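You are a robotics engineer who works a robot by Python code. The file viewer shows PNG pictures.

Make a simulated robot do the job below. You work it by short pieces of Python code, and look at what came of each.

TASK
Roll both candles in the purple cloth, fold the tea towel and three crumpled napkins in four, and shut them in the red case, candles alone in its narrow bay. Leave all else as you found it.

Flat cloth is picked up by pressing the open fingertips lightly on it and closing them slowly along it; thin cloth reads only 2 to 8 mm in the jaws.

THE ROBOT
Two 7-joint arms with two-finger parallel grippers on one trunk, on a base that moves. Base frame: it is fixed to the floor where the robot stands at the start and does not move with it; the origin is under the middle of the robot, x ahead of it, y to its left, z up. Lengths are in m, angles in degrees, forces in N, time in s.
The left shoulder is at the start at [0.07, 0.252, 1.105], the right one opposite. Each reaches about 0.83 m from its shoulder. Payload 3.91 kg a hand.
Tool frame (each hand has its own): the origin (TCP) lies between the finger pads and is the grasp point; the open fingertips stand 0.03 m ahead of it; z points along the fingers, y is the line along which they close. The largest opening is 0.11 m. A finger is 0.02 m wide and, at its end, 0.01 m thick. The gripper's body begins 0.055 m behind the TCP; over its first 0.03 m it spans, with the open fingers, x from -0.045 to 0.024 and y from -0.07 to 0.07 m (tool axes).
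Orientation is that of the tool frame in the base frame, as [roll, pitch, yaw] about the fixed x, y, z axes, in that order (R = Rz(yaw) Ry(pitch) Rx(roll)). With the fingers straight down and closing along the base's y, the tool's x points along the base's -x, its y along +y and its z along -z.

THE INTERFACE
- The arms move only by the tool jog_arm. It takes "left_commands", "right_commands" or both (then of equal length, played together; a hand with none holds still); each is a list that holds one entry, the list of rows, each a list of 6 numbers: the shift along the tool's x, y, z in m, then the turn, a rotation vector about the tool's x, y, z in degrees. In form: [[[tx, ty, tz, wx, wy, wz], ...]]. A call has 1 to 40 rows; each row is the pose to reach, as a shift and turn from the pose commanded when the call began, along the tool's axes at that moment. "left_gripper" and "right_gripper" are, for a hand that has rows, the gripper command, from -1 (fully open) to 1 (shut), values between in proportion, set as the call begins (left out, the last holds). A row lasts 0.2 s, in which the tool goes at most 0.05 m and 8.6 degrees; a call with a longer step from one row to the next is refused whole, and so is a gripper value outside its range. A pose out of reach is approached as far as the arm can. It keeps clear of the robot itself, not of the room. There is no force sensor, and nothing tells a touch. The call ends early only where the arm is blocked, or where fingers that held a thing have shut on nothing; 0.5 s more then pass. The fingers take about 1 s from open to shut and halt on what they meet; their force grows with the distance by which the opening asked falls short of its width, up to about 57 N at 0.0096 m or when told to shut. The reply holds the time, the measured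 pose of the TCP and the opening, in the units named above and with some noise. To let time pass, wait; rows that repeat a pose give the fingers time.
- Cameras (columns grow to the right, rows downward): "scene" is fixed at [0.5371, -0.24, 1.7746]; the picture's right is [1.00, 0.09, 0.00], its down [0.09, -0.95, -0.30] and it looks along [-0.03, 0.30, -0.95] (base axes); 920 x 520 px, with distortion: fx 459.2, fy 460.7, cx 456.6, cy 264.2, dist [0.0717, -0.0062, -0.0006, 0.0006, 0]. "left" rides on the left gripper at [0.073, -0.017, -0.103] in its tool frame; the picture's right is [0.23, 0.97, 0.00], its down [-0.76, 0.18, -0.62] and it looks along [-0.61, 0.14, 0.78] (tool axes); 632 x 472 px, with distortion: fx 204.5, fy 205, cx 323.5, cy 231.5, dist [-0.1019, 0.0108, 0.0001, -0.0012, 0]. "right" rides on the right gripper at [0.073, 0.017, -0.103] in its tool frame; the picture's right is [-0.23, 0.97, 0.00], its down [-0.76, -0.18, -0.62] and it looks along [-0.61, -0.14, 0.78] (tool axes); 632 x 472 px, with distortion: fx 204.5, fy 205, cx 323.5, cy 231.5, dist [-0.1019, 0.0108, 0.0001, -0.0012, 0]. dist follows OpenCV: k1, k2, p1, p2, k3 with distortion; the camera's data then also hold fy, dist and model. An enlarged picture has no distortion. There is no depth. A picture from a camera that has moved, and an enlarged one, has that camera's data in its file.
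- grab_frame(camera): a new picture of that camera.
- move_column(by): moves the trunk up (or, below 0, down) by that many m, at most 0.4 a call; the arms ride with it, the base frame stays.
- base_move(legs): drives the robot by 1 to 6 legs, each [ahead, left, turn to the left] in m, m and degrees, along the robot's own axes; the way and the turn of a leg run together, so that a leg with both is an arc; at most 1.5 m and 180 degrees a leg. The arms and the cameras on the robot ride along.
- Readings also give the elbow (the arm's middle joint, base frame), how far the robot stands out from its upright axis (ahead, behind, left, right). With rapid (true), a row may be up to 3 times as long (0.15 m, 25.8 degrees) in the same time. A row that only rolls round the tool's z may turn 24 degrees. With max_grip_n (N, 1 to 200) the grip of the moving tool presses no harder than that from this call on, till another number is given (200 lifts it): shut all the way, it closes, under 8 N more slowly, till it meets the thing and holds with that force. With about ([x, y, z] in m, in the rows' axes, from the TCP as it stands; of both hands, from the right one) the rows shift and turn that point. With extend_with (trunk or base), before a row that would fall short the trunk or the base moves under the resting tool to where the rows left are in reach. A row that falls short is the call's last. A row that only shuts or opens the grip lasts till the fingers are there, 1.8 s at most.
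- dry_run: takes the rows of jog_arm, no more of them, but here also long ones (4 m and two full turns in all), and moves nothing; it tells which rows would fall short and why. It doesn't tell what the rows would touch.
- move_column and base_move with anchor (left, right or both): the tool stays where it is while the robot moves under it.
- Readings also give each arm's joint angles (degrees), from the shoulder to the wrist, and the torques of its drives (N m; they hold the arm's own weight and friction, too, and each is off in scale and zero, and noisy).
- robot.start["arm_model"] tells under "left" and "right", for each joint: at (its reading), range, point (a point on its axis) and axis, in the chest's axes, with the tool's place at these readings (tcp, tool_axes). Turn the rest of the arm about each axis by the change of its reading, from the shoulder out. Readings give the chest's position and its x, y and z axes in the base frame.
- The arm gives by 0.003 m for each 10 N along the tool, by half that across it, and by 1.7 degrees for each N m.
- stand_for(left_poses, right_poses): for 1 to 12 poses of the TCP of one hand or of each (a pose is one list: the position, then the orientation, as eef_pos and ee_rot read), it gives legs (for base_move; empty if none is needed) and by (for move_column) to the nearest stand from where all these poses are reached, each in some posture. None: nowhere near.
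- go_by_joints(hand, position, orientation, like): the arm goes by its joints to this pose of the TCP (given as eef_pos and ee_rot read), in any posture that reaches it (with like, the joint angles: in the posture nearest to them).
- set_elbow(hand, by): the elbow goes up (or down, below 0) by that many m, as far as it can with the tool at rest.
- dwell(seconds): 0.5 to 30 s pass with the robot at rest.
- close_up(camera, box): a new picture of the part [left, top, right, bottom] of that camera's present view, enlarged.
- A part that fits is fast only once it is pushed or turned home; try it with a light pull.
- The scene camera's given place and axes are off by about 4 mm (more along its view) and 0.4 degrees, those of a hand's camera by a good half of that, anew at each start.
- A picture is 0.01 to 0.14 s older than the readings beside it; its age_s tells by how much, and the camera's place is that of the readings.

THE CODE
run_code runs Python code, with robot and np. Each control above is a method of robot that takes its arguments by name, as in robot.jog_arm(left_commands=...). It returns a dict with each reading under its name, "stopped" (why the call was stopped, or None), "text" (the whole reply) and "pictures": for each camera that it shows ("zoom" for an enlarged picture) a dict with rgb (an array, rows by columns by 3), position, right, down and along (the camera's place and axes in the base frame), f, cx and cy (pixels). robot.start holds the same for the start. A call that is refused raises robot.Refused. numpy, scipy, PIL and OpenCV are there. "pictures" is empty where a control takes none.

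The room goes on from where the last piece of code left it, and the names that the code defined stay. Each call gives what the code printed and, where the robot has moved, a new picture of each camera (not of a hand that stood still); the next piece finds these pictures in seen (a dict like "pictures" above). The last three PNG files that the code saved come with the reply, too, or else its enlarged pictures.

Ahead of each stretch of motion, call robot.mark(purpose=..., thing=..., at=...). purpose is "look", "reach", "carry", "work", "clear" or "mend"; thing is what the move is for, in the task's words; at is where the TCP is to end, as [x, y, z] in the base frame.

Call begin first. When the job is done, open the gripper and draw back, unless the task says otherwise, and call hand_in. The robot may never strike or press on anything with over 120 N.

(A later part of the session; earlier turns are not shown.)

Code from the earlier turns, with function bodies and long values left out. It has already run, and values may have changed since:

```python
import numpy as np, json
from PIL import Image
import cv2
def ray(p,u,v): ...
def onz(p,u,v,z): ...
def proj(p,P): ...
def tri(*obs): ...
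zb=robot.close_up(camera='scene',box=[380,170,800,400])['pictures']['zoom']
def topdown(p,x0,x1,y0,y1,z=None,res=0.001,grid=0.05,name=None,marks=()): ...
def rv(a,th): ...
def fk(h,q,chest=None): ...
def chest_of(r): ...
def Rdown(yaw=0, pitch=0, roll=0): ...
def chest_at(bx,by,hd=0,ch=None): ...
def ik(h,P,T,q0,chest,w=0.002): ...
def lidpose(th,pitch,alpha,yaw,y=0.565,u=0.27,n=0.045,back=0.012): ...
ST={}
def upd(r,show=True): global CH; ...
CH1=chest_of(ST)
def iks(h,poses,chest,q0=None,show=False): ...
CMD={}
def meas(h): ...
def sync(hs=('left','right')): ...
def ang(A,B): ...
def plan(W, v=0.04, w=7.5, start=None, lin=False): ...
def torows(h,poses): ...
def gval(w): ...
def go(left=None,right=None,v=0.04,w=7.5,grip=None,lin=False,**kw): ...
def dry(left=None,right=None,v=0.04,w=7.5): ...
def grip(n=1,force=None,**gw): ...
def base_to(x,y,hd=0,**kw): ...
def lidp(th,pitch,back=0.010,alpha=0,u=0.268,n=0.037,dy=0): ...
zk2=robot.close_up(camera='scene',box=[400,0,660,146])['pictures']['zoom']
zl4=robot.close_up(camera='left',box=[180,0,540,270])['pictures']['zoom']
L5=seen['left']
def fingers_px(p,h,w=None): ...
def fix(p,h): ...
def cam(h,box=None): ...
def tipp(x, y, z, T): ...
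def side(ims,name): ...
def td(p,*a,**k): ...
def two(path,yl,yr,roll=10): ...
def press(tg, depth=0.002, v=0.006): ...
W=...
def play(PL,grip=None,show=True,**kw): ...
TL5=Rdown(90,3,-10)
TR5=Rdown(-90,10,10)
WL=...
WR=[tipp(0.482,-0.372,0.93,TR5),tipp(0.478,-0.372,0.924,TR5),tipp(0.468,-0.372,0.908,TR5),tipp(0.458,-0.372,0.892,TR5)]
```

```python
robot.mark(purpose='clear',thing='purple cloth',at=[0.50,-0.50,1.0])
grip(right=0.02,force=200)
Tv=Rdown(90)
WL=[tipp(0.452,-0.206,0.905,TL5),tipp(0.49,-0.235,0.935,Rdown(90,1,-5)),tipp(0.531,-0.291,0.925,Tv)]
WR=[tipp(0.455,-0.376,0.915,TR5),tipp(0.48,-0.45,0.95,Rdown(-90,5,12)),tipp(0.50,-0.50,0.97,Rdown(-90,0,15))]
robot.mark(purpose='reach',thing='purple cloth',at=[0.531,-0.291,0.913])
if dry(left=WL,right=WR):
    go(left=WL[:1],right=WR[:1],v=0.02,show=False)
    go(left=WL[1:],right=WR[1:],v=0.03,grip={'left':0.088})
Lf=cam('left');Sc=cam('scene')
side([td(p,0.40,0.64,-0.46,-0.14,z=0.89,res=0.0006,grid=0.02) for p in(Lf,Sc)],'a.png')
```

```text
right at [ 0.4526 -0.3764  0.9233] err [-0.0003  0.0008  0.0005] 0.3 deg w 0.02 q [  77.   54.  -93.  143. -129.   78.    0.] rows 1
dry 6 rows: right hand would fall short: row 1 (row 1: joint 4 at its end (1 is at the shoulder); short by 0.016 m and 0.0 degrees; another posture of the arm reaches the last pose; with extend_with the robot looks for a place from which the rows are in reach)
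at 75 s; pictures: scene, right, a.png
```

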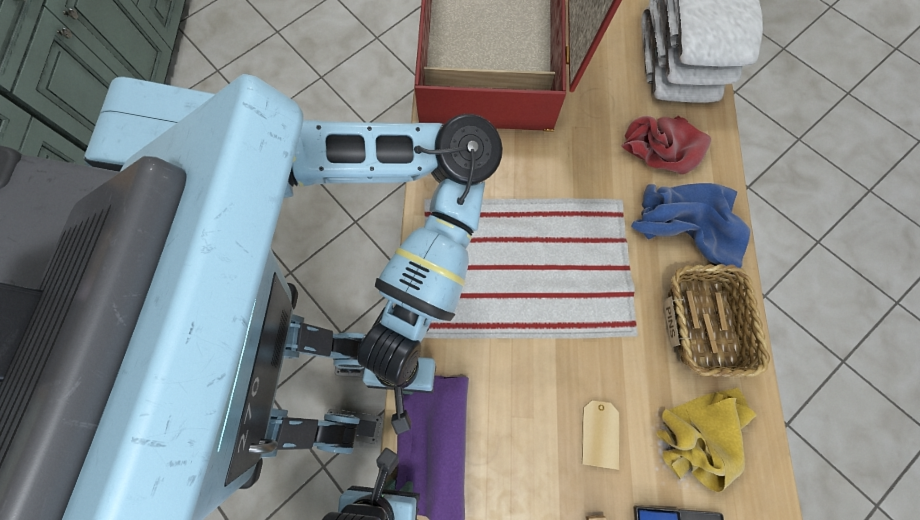

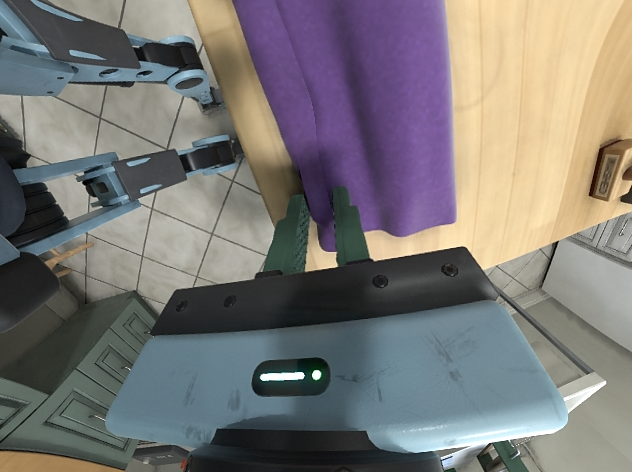

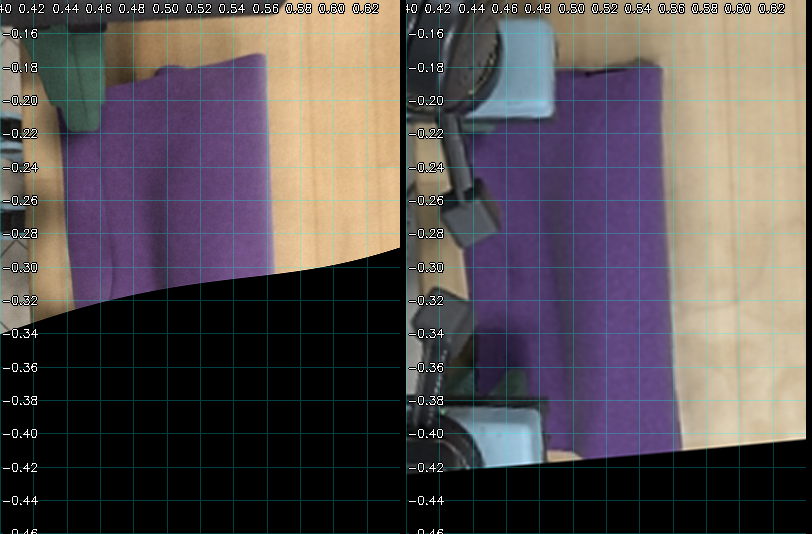

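```python
Tv=Rdown(92.7)
WL=[tipp(0.452,-0.206,0.905,TL5),tipp(0.49,-0.235,0.935,Rdown(91,1,-5)),tipp(0.532,-0.293,0.925,Tv)]
WR=[tipp(0.458,-0.376,0.912,Rdown(-90,3,10)),tipp(0.485,-0.45,0.95,Rdown(-90,0,12)),tipp(0.51,-0.50,0.97,Rdown(-90,0,15))]
if dry(left=WL,right=WR):
    go(left=WL[:1],right=WR[:1],v=0.02,show=False)
    go(left=WL[1:],right=WR[1:],v=0.03,grip={'left':0.088})
Lf=cam('left');Sc=cam('scene')
side([td(p,0.40,0.64,-0.46,-0.14,z=0.89,res=0.0006,grid=0.02) for p in(Lf,Sc)],'a.png')
```

```text
dry 6 rows: every row is in reach
left at [ 0.5324 -0.2933  0.9552] err [ 0.0004 -0.0003  0.0002] 0.1 deg w 0.088 q [ 100.   -0. -102.   94.  -95.   79.    7.] rows 7
right at [ 0.5101 -0.5069  1.0023] err [0.0001 0.0009 0.0007] 0.2 deg w 0.02 q [ 87.  77. -82. 129. -88.  74. -39.] rows 7
at 78 s; pictures: scene, right, left, a.png
```

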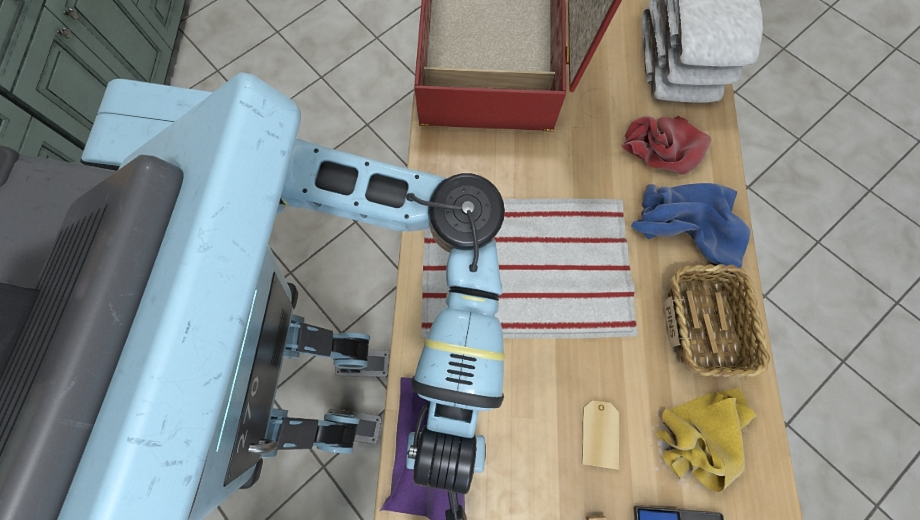

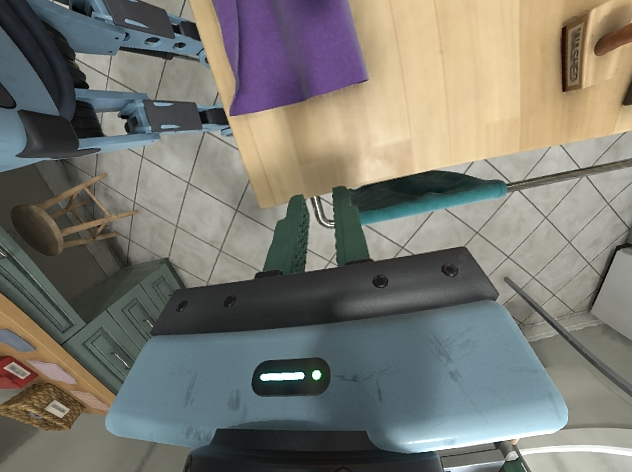

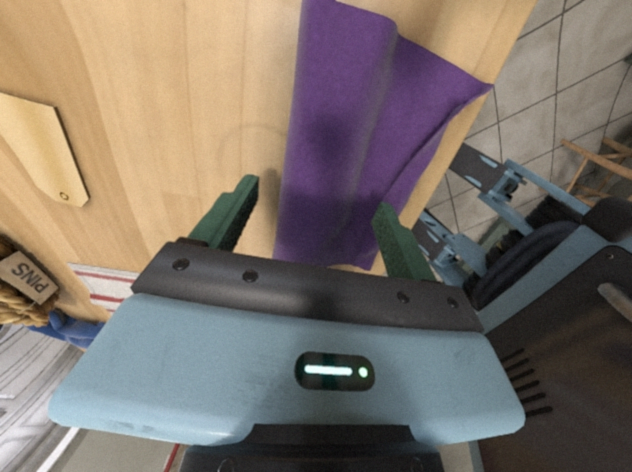

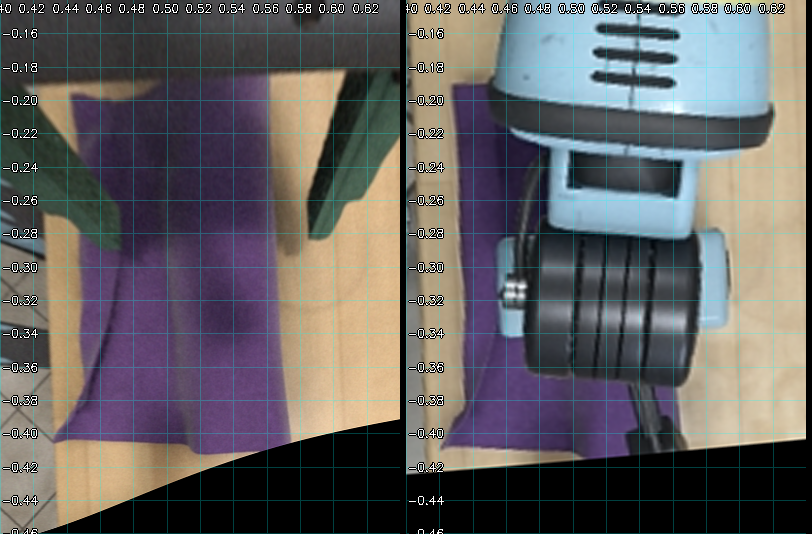

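```python
go(left=[tipp(0.533,-0.294,0.895,Tv),tipp(0.533,-0.294,0.882,Tv)],v=[0.025,0.008])
grip(left=0,force=9)
z2_=cam('left',[180,0,520,270])
```

```text
left at [ 0.5326 -0.2936  0.9121] err [-0.0004  0.0004  0.0001] 0.2 deg w 0.088 q [  96.   -1. -105.   91.  -98.   75.    7.] rows 4
left at [ 0.5326 -0.2936  0.912 ] err [-0.0004  0.0004  0.    ] 0.2 deg w 0.0478 q [  96.   -1. -105.   91.  -98.   75.    7.] rows 1
at 82 s; pictures: scene, left, 157_zoom.png
```

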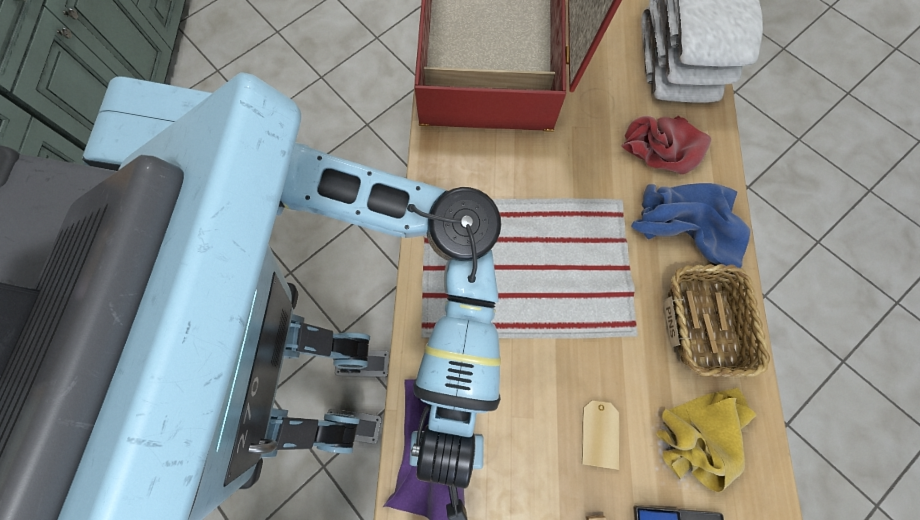

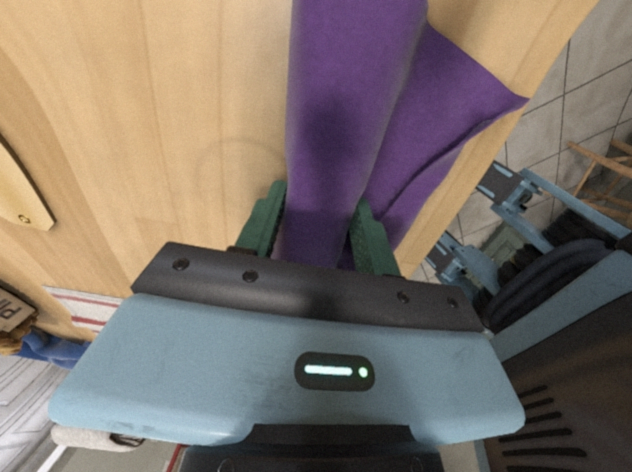

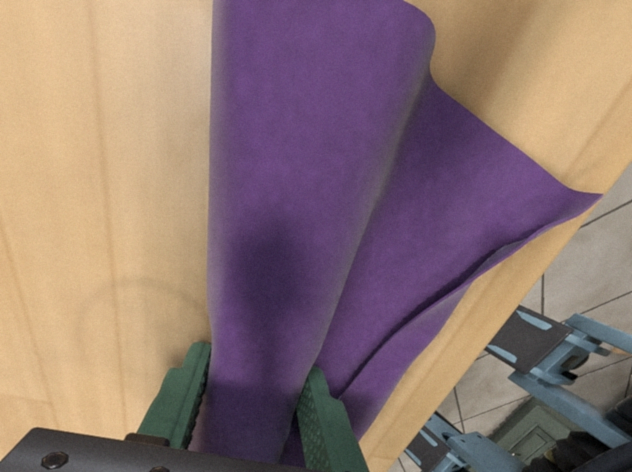

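```python
robot.mark(purpose='work',thing='purple cloth',at=[0.62,-0.294,1.0])
Tv=Rdown(90)
go(left=[tipp(0.54,-0.294,0.90,Rdown(92)),tipp(0.59,-0.294,0.955,Tv),tipp(0.625,-0.294,0.975,Tv)],v=[0.012,0.022,0.02])
z2_=cam('left',[180,0,520,270]);z3_=cam('scene',[400,350,580,520])
```

```text
left at [ 0.6252 -0.2939  1.0054] err [0.0002 0.0001 0.0004] 0.3 deg w 0.0478 q [103.  -2. -97.  75. -89.  83. -13.] rows 8
at 85 s; pictures: scene, left, 160_zoom.png, 161_zoom.png
```

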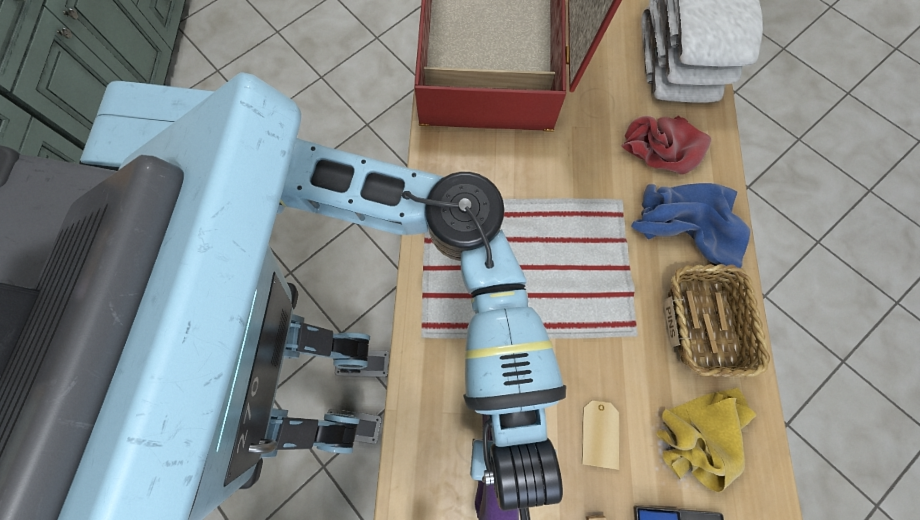

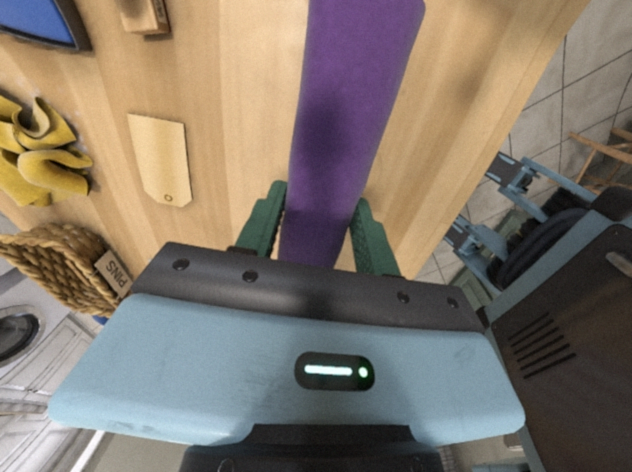

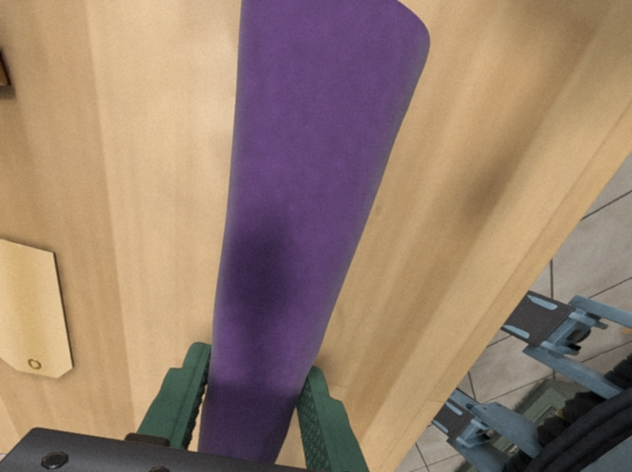

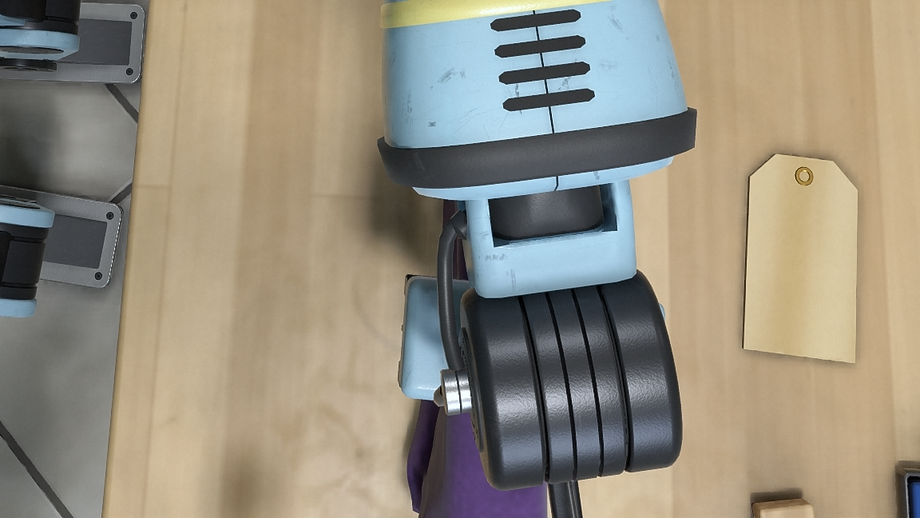

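```python
robot.mark(purpose='work',thing='purple cloth',at=[0.52,-0.294,0.914])
go(left=[tipp(0.605,-0.294,0.958,Tv),tipp(0.575,-0.294,0.928,Tv),tipp(0.545,-0.294,0.90,Tv),tipp(0.522,-0.294,0.8835,Tv)],v=[0.012,0.014,0.014,0.01])
z2_=cam('left',[180,0,520,270]);z3_=cam('scene',[400,350,580,520]);z1_=cam('right',[200,0,460,195])
```

```text
left at [ 0.5221 -0.294   0.9134] err [ 0.0001  0.     -0.0001] 0.2 deg w 0.0478 q [  97.   -1. -106.   93.  -98.   75.    6.] rows 12
at 89 s; pictures: scene, left, 164_zoom.png, 165_zoom.png, 166_zoom.png
```

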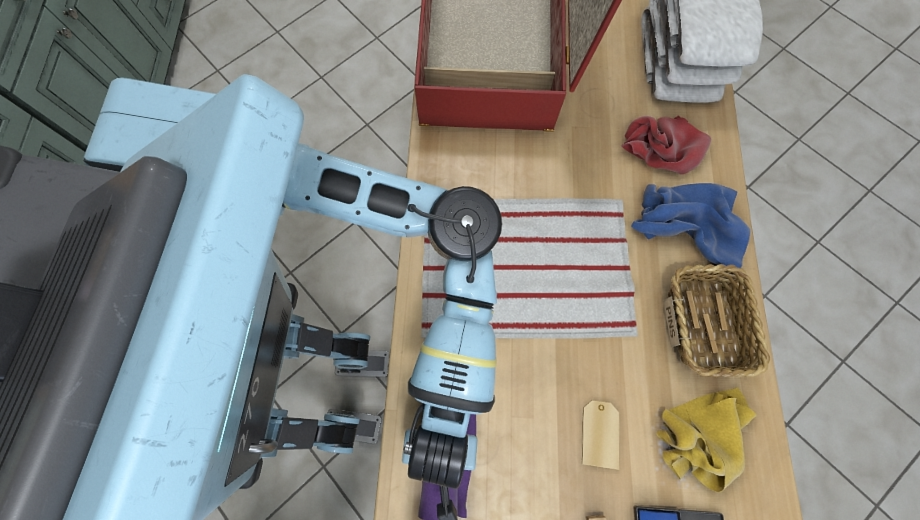

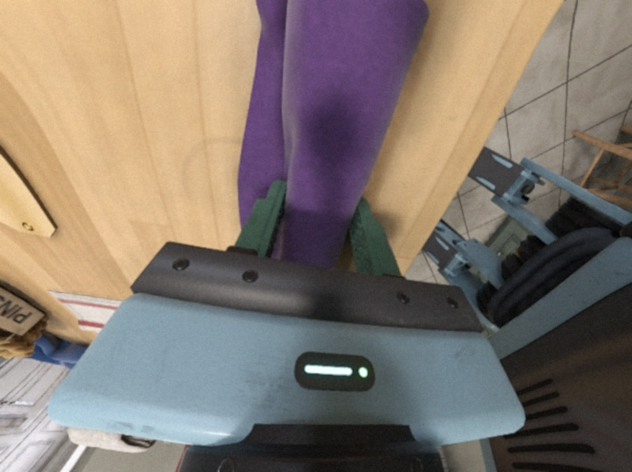

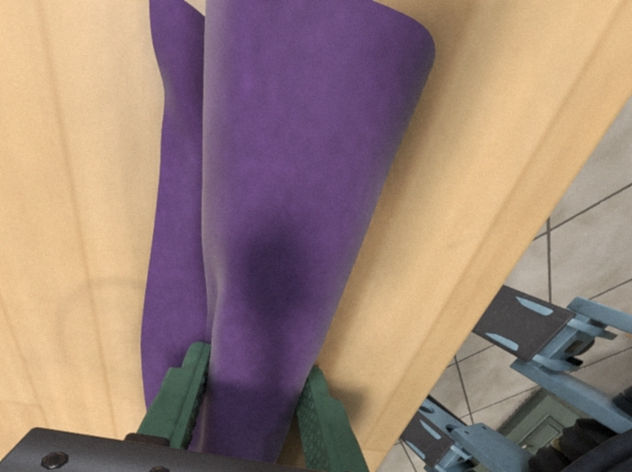

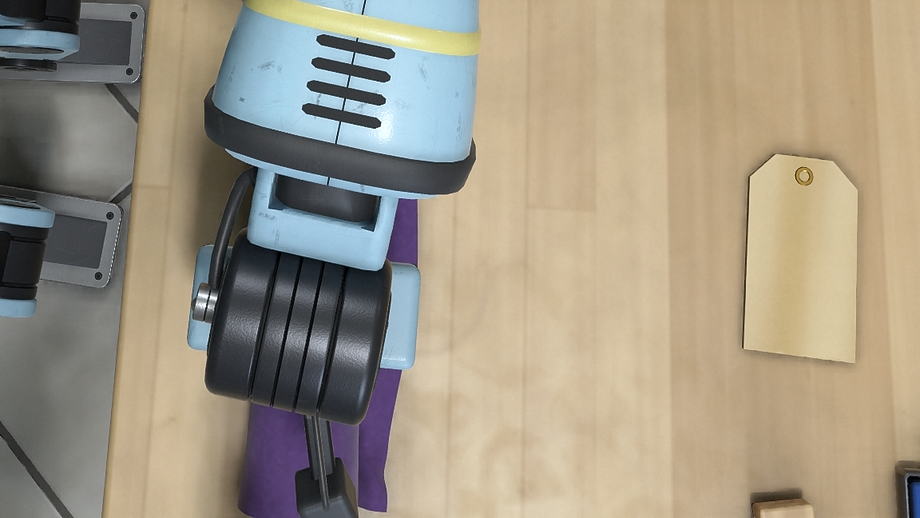

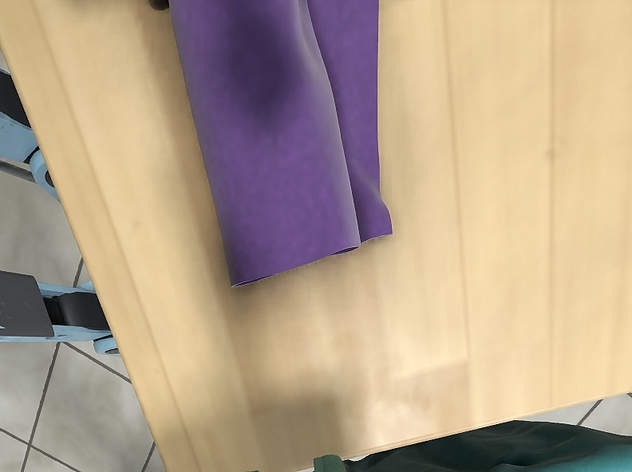

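```python
Lf=cam('left');print('tail edge',onz(z2_,143,350,0.879),onz(z2_,147,270,0.879),onz(z2_,163,95,0.879))
robot.mark(purpose='reach',thing='candles in the purple cloth',at=[0.536,-0.294,0.907])
go(left=[tipp(0.523,-0.294,0.885,Tv),tipp(0.536,-0.294,0.885,Tv)],v=0.004,grip={'left':0.098},max_grip_n=200)
go(left=[tipp(0.536,-0.294,0.8768,Tv)],v=0.005)
z2_=cam('left',[180,0,520,270])
```

```text
tail edge [ 0.5819 -0.2907  0.879 ] [ 0.5793 -0.3305  0.879 ] [ 0.5735 -0.3852  0.879 ]
left at [ 0.5362 -0.2939  0.9151] err [0.0002 0.0001 0.0001] 0.2 deg w 0.0975 q [  97.   -1. -105.   91.  -97.   75.    4.] rows 5
left at [ 0.5366 -0.2937  0.9082] err [0.0006 0.0003 0.0014] 0.3 deg w 0.0977 q [  96.   -2. -106.   90.  -98.   74.    4.] rows 2
at 91 s; pictures: scene, left, 171_zoom.png
```

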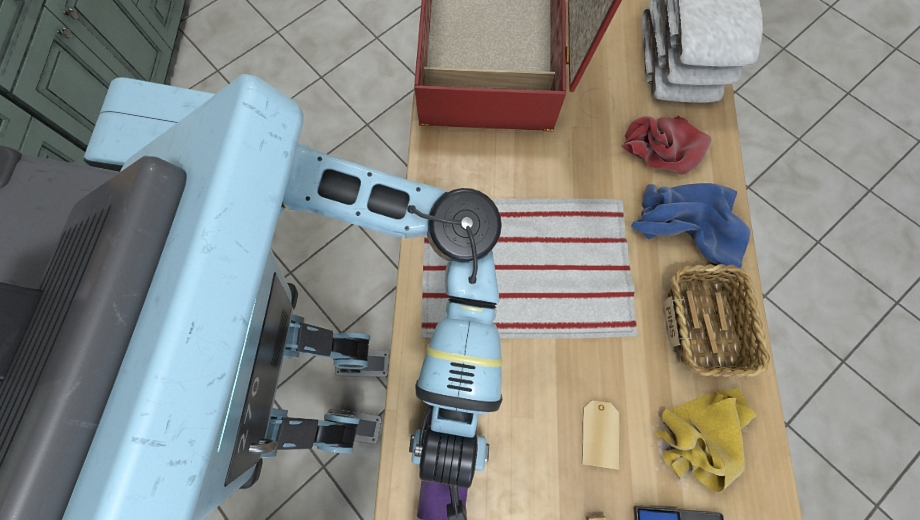

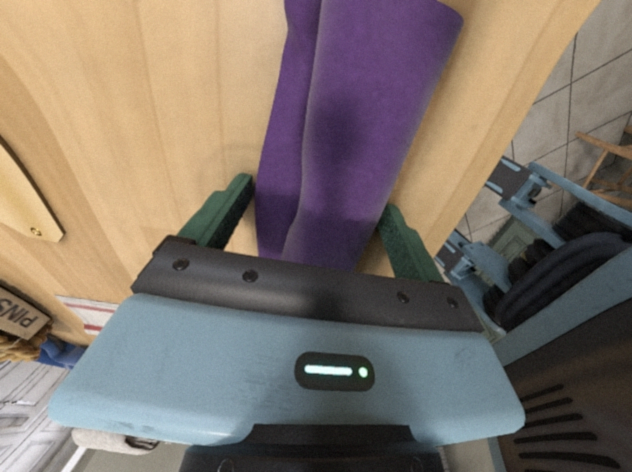

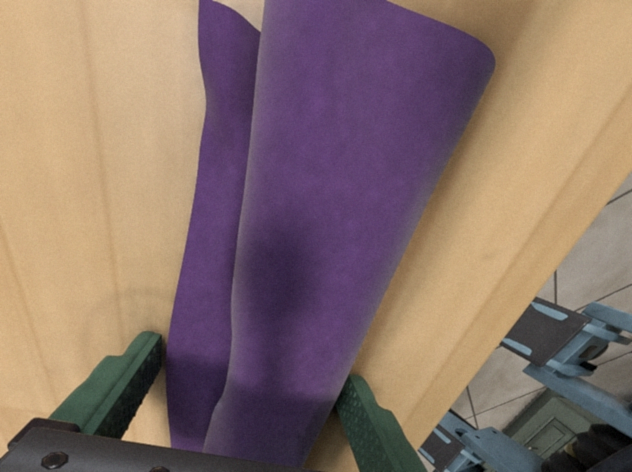

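```python
grip(left=0,force=12)
z2_=cam('left',[180,0,520,270]);z1_=cam('right',[200,0,460,195])
```

```text
left at [ 0.5363 -0.2935  0.908 ] err [0.0003 0.0005 0.0012] 0.3 deg w 0.0481 q [  96.   -1. -106.   90.  -98.   74.    4.] rows 1
at 95 s; pictures: scene, left, 174_zoom.png, 175_zoom.png
```

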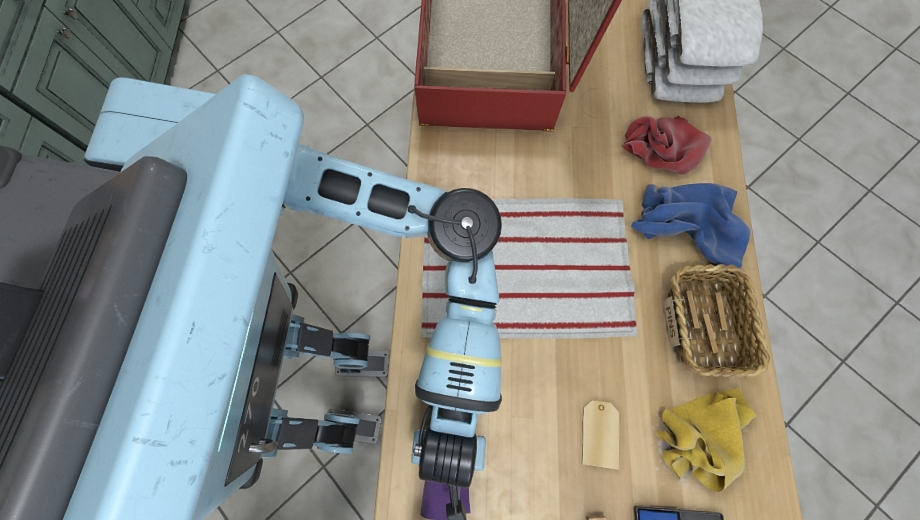

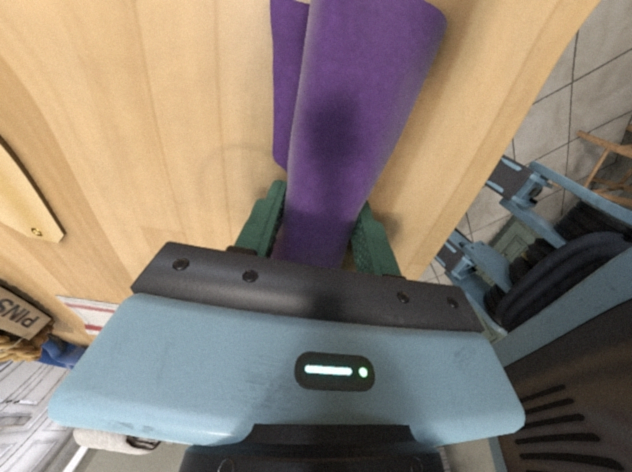

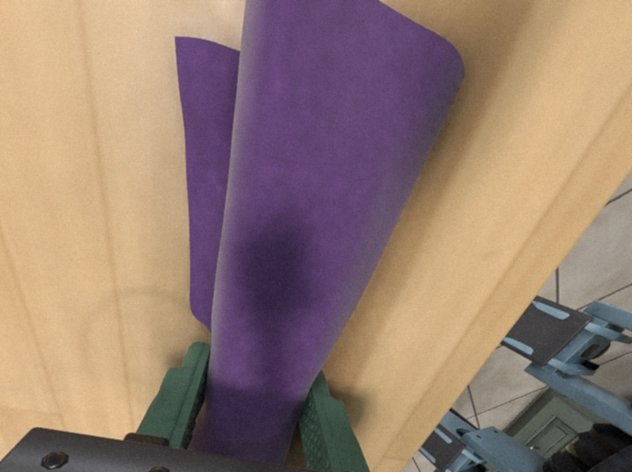

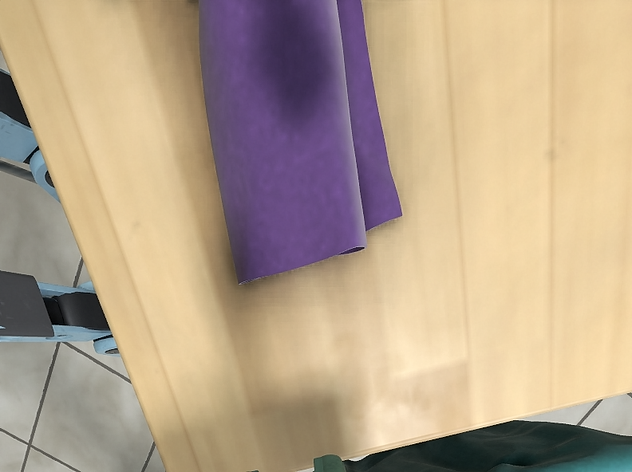

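```python
zl4f=fix(zl4,'left')
def fixs(p):
    q=dict(p);q['position']=np.array(p['position'])+SOFF;return q
SOFF=np.array([0.0045,0.002,0.0])
zk2f=fixs(zk2)
print('divider far',tri((zl4f,258,172),(zk2f,550,254)),'near',tri((zl4f,357,381),(zk2f,88,235)))
print('rim outer far-right',tri((zl4f,356,39),(zk2f,590,324)),'near-right',tri((zl4f,459,374),(zk2f,53,301)))
print('rim inner far-right',tri((zl4f,347,47),(zk2f,578,316)),'near-right',tri((zl4f,450,371),(zk2f,67,295)))
for z in(0.885,0.89,0.895):print(z,'floor corners',[onz(zl4f,*uv,z).round(4) for uv in((339,113),(417,340),(112,307))])
print('rim far-left',onz(zl4f,58,325,1.0),onz(zl4f,66,325,1.0))
L5f=fix(L5,'left');print('div near',tri((L5f,169,218),(zl4f,357,381)),'rim near-right',tri((L5f,186,246),(zl4f,459,374)))
side([td(zl4f,0.36,0.74,0.30,0.84,z=z,res=0.001,grid=0.05) for z in(0.888,0.942,1.0)],'a.png')
```

```text
divider far (array([0.6899, 0.4763, 0.9349]), [0.0011, 0.0011]) near (array([0.4085, 0.4627, 0.9373]), [0.0005, 0.0005])
rim outer far-right (array([0.7015, 0.3748, 1.0013]), [0.0011, 0.0011]) near-right (array([0.4052, 0.3621, 1.0018]), [0.0015, 0.0015])
rim inner far-right (array([0.6982, 0.381 , 1.0008]), [0.0022, 0.0022]) near-right (array([0.4117, 0.3686, 0.9999]), [0.001, 0.001])
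0.885 floor corners [array([0.6956, 0.3813, 0.885 ]), array([0.4124, 0.3706, 0.885 ]), array([0.6788, 0.7838, 0.885 ])]
0.89 floor corners [array([0.6945, 0.382 , 0.89  ]), array([0.4145, 0.3714, 0.89  ]), array([0.6779, 0.7799, 0.89  ])]
0.895 floor corners [array([0.6934, 0.3828, 0.895 ]), array([0.4167, 0.3722, 0.895 ]), array([0.6771, 0.7761, 0.895 ])]
rim far-left [0.681  0.7902 1.    ] [0.675  0.7781 1.    ]
div near (array([0.4049, 0.4621, 0.932 ]), [0.0015, 0.0015]) rim near-right (array([0.4268, 0.3744, 0.9957]), [0.0233, 0.0233])
at 95 s; pictures: a.png
```

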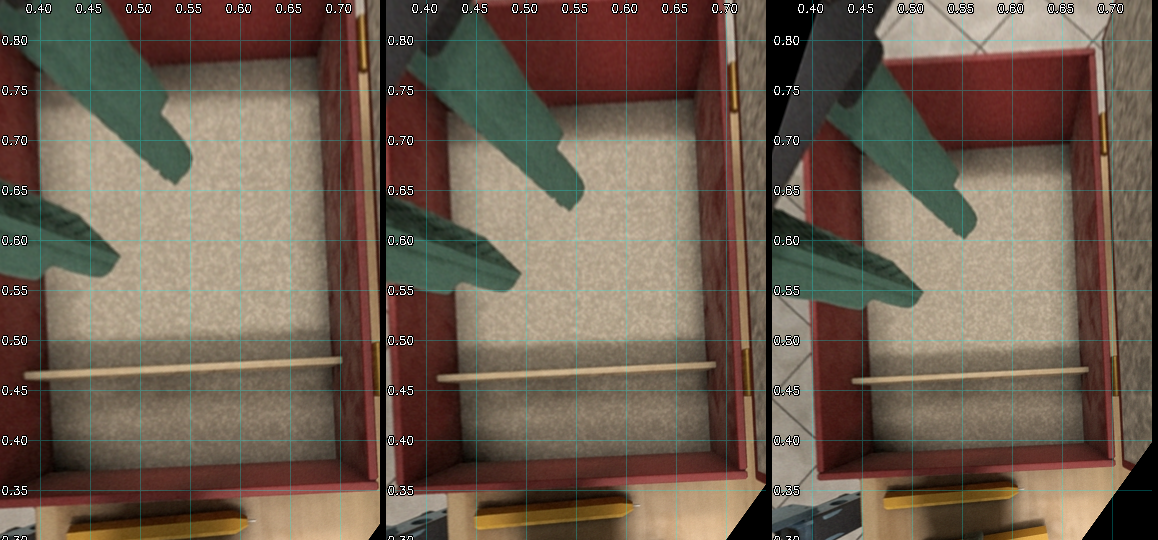

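```python
zf=cam('left',[200,160,440,300])
P,T=meas('left');w=ST['left_width']
ys=np.arange(-0.08,0.08,0.0002);zs_=np.arange(0.04,-0.08,-0.0002);Y,Z=np.meshgrid(ys,zs_)
pts=P+(np.stack([np.full(Y.size,0.0095),Y.ravel(),Z.ravel()],-1)@T.T)
uv=proj(zf,pts).astype(np.float32);im=cv2.remap(np.ascontiguousarray(zf['rgb']),uv[:,0].reshape(Y.shape),uv[:,1].reshape(Y.shape),cv2.INTER_LINEAR)
for g in np.arange(-0.08,0.081,0.01):
    c=int(round((g+0.08)/0.0002));cv2.line(im,(c,0),(c,600),(0,255,255),1);cv2.putText(im,'%.2f'%g,(c-15,12),0,0.38,(255,255,255),1)
for g in np.arange(-0.08,0.041,0.01):
    c=int(round((0.04-g)/0.0002));cv2.line(im,(0,c),(800,c),(0,255,255),1);cv2.putText(im,'%.2f'%g,(0,c),0,0.38,(255,255,255),1)
Image.fromarray(im).save('a.png');print(w)
```

```text
0.0481
at 95 s; pictures: a.png
```

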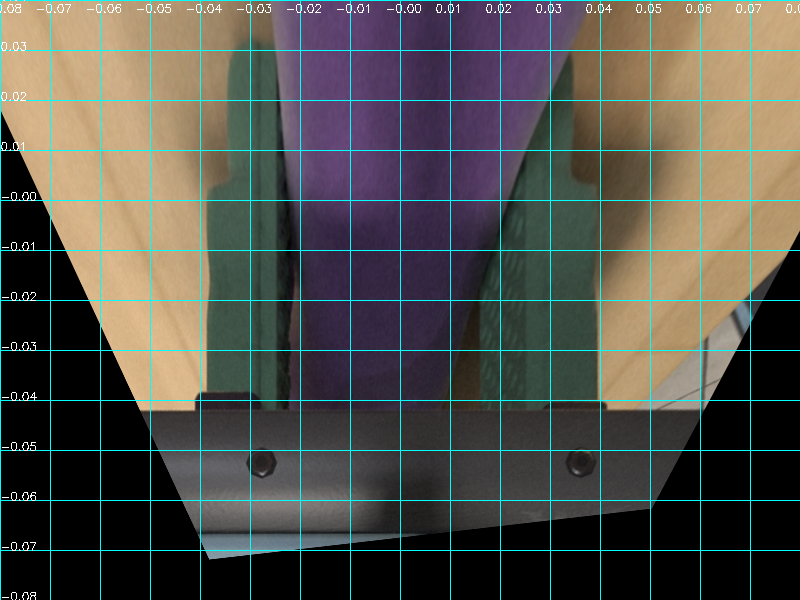

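```python
zbf=fixs(zb)
TW={k:onz(zbf,*uv,0.880) for k,uv in dict(NL=(100,66),FL=(543,69),FR=(576,374),NR=(92,378)).items()};print(TW)
def segd(p,lo,hi): return np.linalg.norm(np.maximum(0,np.maximum(lo-p,p-hi)))
def chestclear(h,q,chest):
    P,T,pts=fk(h,q,chest);c,C=chest
    lo=np.array([-0.13,-0.16,-0.32]);hi=np.array([0.135,0.16,0.16])
    out=[]
    for a,b,r in((pts[3],pts[5],0.05),(pts[5],P-0.06*T[:,2],0.055),(0.45*pts[1]+0.55*pts[3],pts[3],0.045)):
        out.append(min(segd(C.T@(a+(b-a)*t-c),lo,hi) for t in np.linspace(0,1,6))-r)
    return min(out)
def evalp(h,poses,chest,q0=None):
    q=np.array(ST[h+'_joint angles'] if q0 is None else q0,float);E=0;m=1;Q=[]
    for P,T in poses:
        q,e,a,pts=ik(h,P,T,q,chest);E=max(E,e+a*0.002);m=min(m,chestclear(h,q,chest));Q.append(q)
    Q=np.array(Q)
    return round(E,3),round(m,3),int(Q[:,3].min()),int(Q[:,3].max()),int(Q[:,1].min()),int(np.abs(Q[:,5]).max())
def RZ(a): return rv([0,0,1],np.radians(a))
A=5.2
def foldposes(p0,p1,yaw,pitch,lean):
    out=[]
    for f,z,l in((0,0.88,0),(0.2,0.96,0.1),(0.5,1.0,0.4),(0.8,0.95,0.8),(1,0.89,1)):
        p=p0+(p1-p0)*f
        out.append(tipp(p[0],p[1],z,RZ(A)@rv([1,0,0],np.radians(lean*l))@Rdown(yaw,pitch)))
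    return out
ux=np.array([np.cos(np.radians(A)),np.sin(np.radians(A)),0])
nR,nL,fR,fL=TW['NR']+0.05*ux,TW['NL']+0.05*ux,TW['FR']-0.05*ux,TW['FL']-0.05*ux
qL=[100,20,-100,100,-95,80,60];qR=[90,30,-90,110,-100,85,-60]
for bx,by,hd in((0.2,0.0,0),(0.2,0.06,0),(0.2,0.12,0),(0.2,0.12,-15),(0.18,0.2,-25)):
    ch=chest_at(bx,by,hd,ch=CH1)
    print(bx,by,hd,'R->L farL',evalp('left',foldposes(fR,fL,180,30,-15),ch,qL),'nearR',evalp('right',foldposes(nR,nL,0,-5,-10),ch,qR))
    print('          L->R farL',evalp('left',foldposes(fL,fR,180,30,10),ch,qL),'nearR',evalp('right',foldposes(nL,nR,0,-5,15),ch,qR))
for bx,by,hd in((0.2,0.0,0),(0.2,0.06,0),(0.2,0.12,0),(0.2,0.0,15),(0.18,-0.08,25)):
    ch=chest_at(bx,by,hd,ch=CH1)
    print(bx,by,hd,'R->L farR',evalp('right',foldposes(fR,fL,180,30,-10),ch,[90,30,-90,110,-100,85,60]),'nearL',evalp('left',foldposes(nR,nL,180,-5,-15),ch,qL))
```

```text
{'NL': array([0.4348, 0.1818, 0.88  ]), 'FL': array([0.8527, 0.2163, 0.88  ]), 'FR': array([ 0.876 , -0.0712,  0.88  ]), 'NR': array([ 0.4606, -0.1121,  0.88  ])}
0.2 0.0 0 R->L farL (np.float64(0.0), np.float64(0.023), 43, 93, -13, 66) nearR (np.float64(0.018), np.float64(0.003), 74, 121, -20, 98)
          L->R farL (np.float64(0.003), np.float64(0.006), 30, 90, -20, 77) nearR (np.float64(0.0), np.float64(0.011), 77, 125, -18, 90)
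0.2 0.06 0 R->L farL (np.float64(0.02), np.float64(0.005), 33, 90, -20, 78) nearR (np.float64(0.0), np.float64(0.019), 83, 127, -15, 93)
          L->R farL (np.float64(0.041), np.float64(0.006), 36, 86, -20, 78) nearR (np.float64(0.0), np.float64(0.036), 91, 129, -7, 89)
0.2 0.12 0 R->L farL (np.float64(0.061), np.float64(0.005), 36, 87, -20, 76) nearR (np.float64(0.0), np.float64(0.044), 97, 131, -4, 92)
          L->R farL (np.float64(0.083), np.float64(0.005), 38, 81, -20, 78) nearR (np.float64(0.0), np.float64(0.063), 103, 132, 2, 89)
0.2 0.12 -15 R->L farL (np.float64(0.0), np.float64(0.015), 28, 103, -17, 70) nearR (np.float64(0.0), np.float64(0.011), 85, 118, -18, 93)
          L->R farL (np.float64(0.017), np.float64(0.006), 21, 99, -20, 85) nearR (np.float64(0.0), np.float64(0.028), 92, 118, -11, 90)
0.18 0.2 -25 R->L farL (np.float64(0.178), np.float64(0.006), 4, 10, -20, 81) nearR (np.float64(0.0), np.float64(0.02), 88, 106, -14, 94)
          L->R farL (np.float64(0.042), np.float64(0.006), 11, 97, -20, 86) nearR (np.float64(0.0), np.float64(0.037), 92, 107, -7, 91)
0.2 0.0 0 R->L farR (np.float64(0.068), np.float64(0.005), 41, 75, -20, 77) nearL (np.float64(0.0), np.float64(0.046), 91, 135, -4, 83)
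0.2 0.06 0 R->L farR (np.float64(0.025), np.float64(0.005), 39, 82, -20, 77) nearL (np.float64(0.0), np.float64(0.02), 78, 132, -14, 84)
0.2 0.12 0 R->L farR (np.float64(0.0), np.float64(0.02), 46, 87, -14, 77) nearL (np.float64(0.019), np.float64(0.003), 68, 129, -20, 98)
0.2 0.0 15 R->L farR (np.float64(0.0), np.float64(0.006), 26, 94, -20, 85) nearL (np.float64(0.0), np.float64(0.01), 79, 122, -19, 85)
0.18 -0.08 25 R->L farR (np.float64(0.026), np.float64(0.006), 14, 92, -20, 86) nearL (np.float64(0.0), np.float64(0.017), 81, 110, -16, 85)
at 95 s; pictures: none, as the robot has not moved
```

```python
robot.mark(purpose='carry',thing='candles in the purple cloth',at=[0.552,0.418,0.94])
go(left=[tipp(0.536,-0.294,0.90,Tv),tipp(0.545,-0.25,0.97,Rdown(105)),tipp(0.55,-0.15,1.02,Rdown(135))],v=[0.015,0.03,0.035],w=6.5)
z3_=cam('scene',[400,280,620,480])
if not ST['halt']: base_to(0.19,0.025)
```

```text
left at [ 0.5499 -0.1499  1.0504] err [-0.0001  0.0001  0.0004] 0.4 deg w 0.0481 q [110.  25. -96. 114. -86.  85.  43.] rows 10
t 107.3 stopped None base [0.1914, 0.0267, 0.1] chest [0.1953, 0.0293, 1.2403] bow 13.4
  left [0.5683, 0.0908, 1.0498] [-179.8, 0.1, -45.4] w 0.0481 q [109.9, 25.1, -96.4, 113.6, -86.1, 84.6, 42.7]
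  right [0.5268, -0.2661, 1.0023] [180.0, -15.0, 90.0] w 0.02 q [87.2, 76.6, -82.1, 129.1, -88.4, 74.5, -39.1]
at 108 s; pictures: scene, right, left, 179_zoom.png
```

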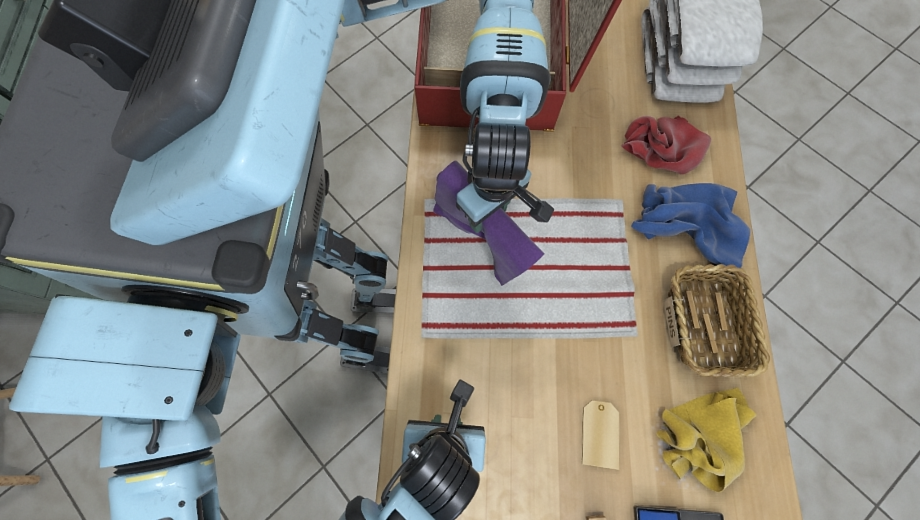

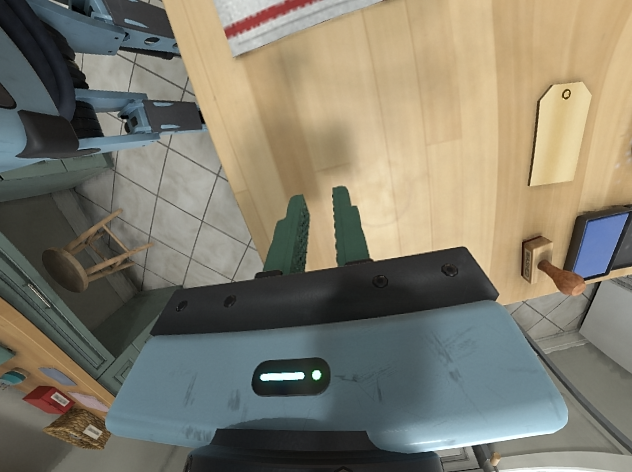

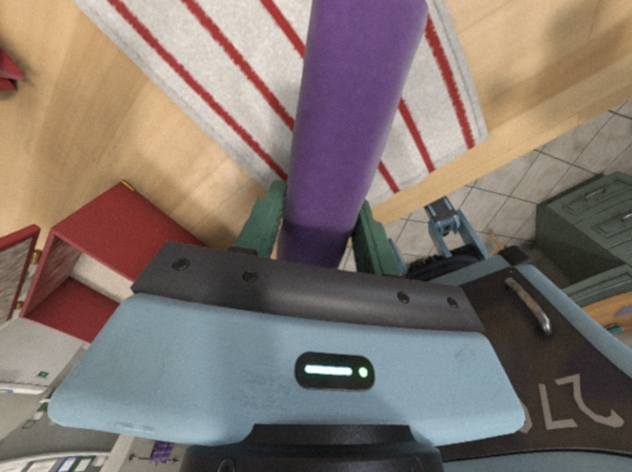

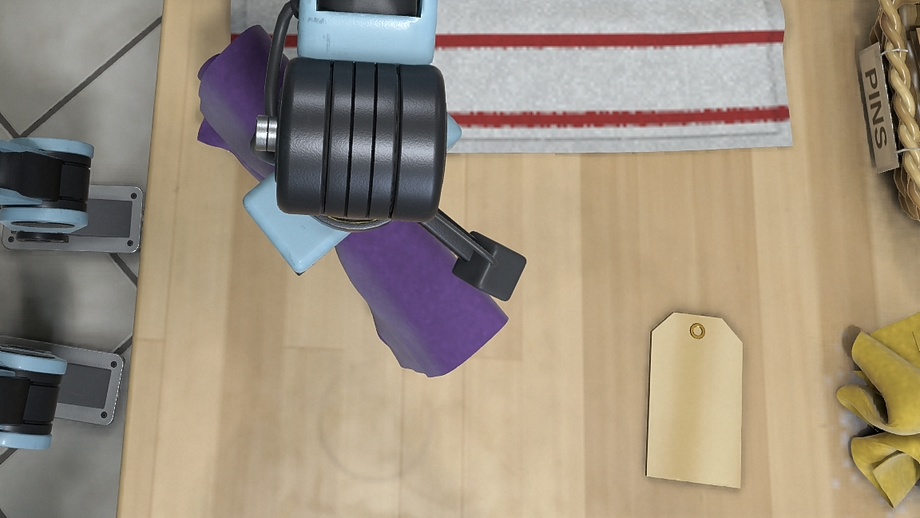

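```python
z3_=cam('scene',[410,140,590,300])
```

```text
at 109 s; pictures: 182_zoom.png
```

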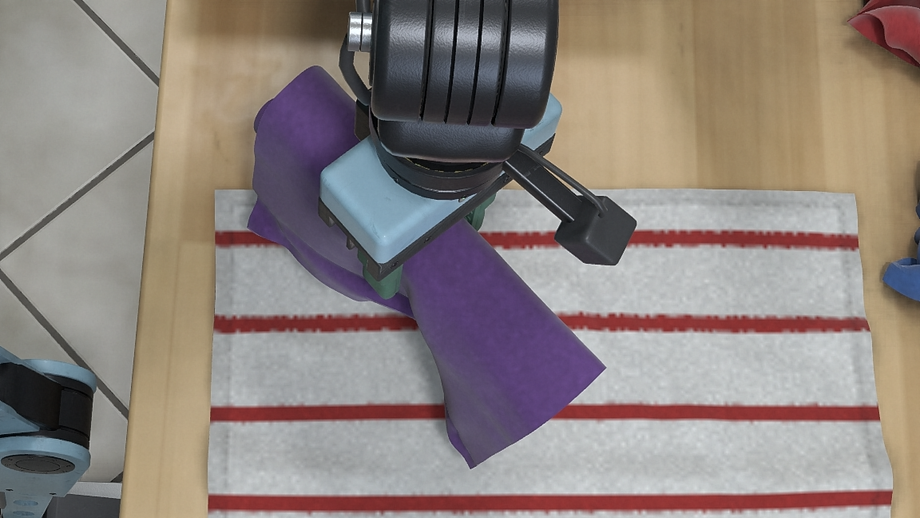

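```python
TC=Rdown(182.5)
def cx(y): return 0.552-0.044*(y-0.42)
W=[tipp(0.56,0.25,1.095,Rdown(160)),tipp(0.553,0.40,1.115,Rdown(178)),tipp(cx(0.53),0.52,1.08,TC),tipp(cx(0.545),0.545,1.0,TC),tipp(cx(0.51),0.51,0.955,TC),tipp(cx(0.455),0.455,0.945,TC)]
if dry(left=W): go(left=W,v=[0.04,0.04,0.035,0.028,0.018,0.014])
Lf=cam('left');z3_=cam('scene',[400,0,600,135])
side([td(Lf,0.40,0.74,0.32,0.60,z=z,res=0.0007,grid=0.02) for z in(0.936,1.0)],'a.png')
Image.fromarray(z3_['rgb']).save('b.png')
```

```text
dry 17 rows: every row is in reach
left at [0.5504 0.4543 0.975 ] err [-0.0001 -0.0007  0.    ] 0.2 deg w 0.0481 q [ 106.   82. -106.  117.  -96.   78.   38.] rows 23
at 115 s; pictures: scene, left, a.png, b.png
```

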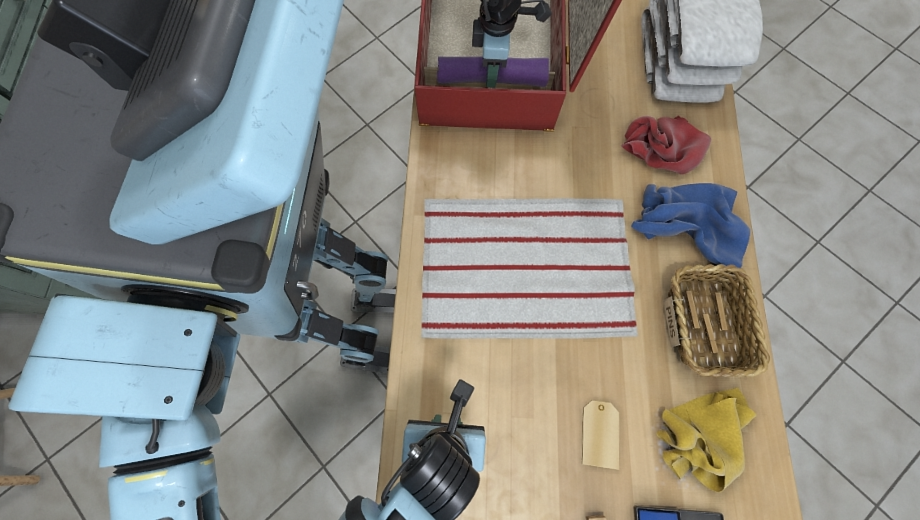

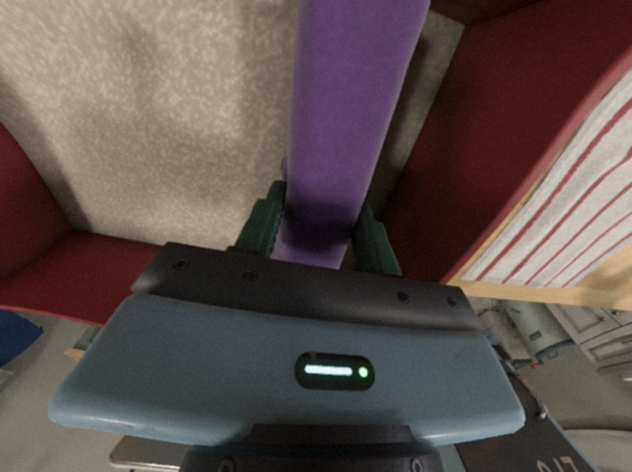

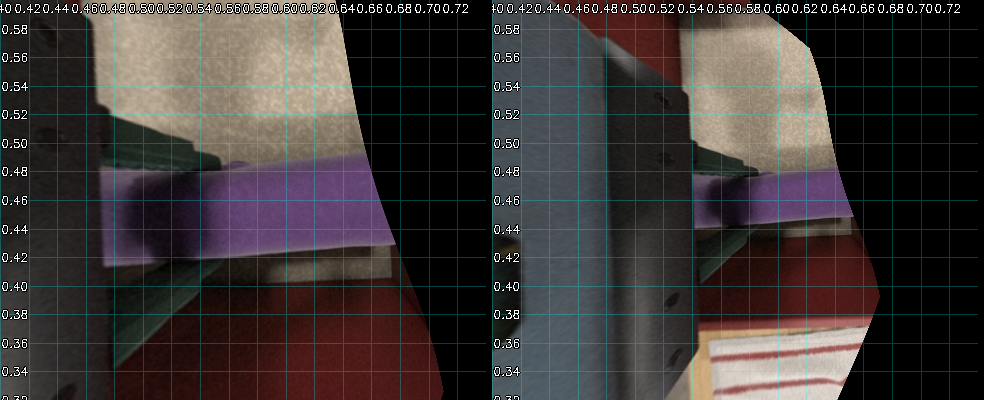

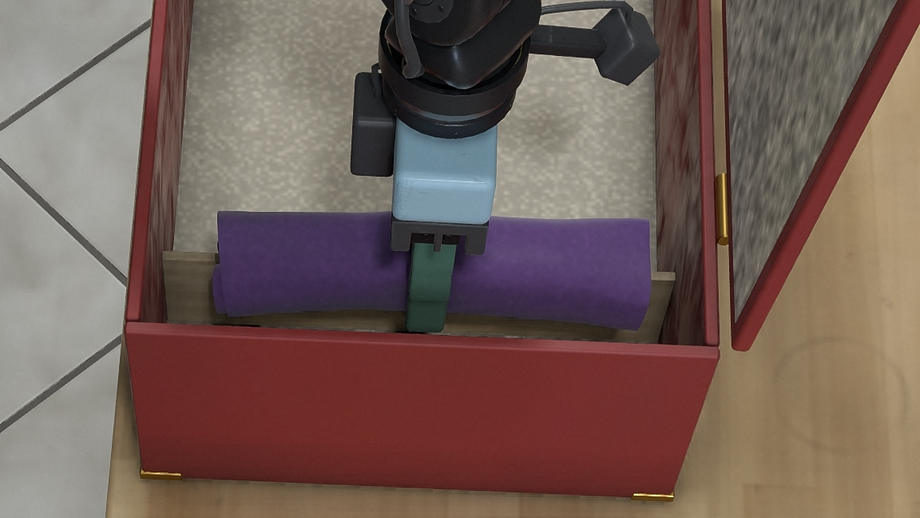

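```python
def TCr(r): return RZ(2.5)@Rdown(180,0,r)
W=[tipp(cx(0.425),0.426,0.943,TCr(-2)),tipp(cx(0.42),0.420,0.93,TCr(-6)),tipp(cx(0.42),0.4175,0.911,TCr(-10))]
if dry(left=W): go(left=W,v=[0.012,0.01,0.007])
z2_=cam('left',[160,0,520,270]);z3_=cam('scene',[400,0,600,135])
```

```text
dry 2 rows: every row is in reach
left at [0.5514 0.4226 0.9409] err [-0.0004 -0.0001  0.0004] 0.1 deg w 0.0481 q [ 100.   81. -106.  116.  -91.   67.   36.] rows 8
at 117 s; pictures: scene, left, 190_zoom.png, 191_zoom.png
```

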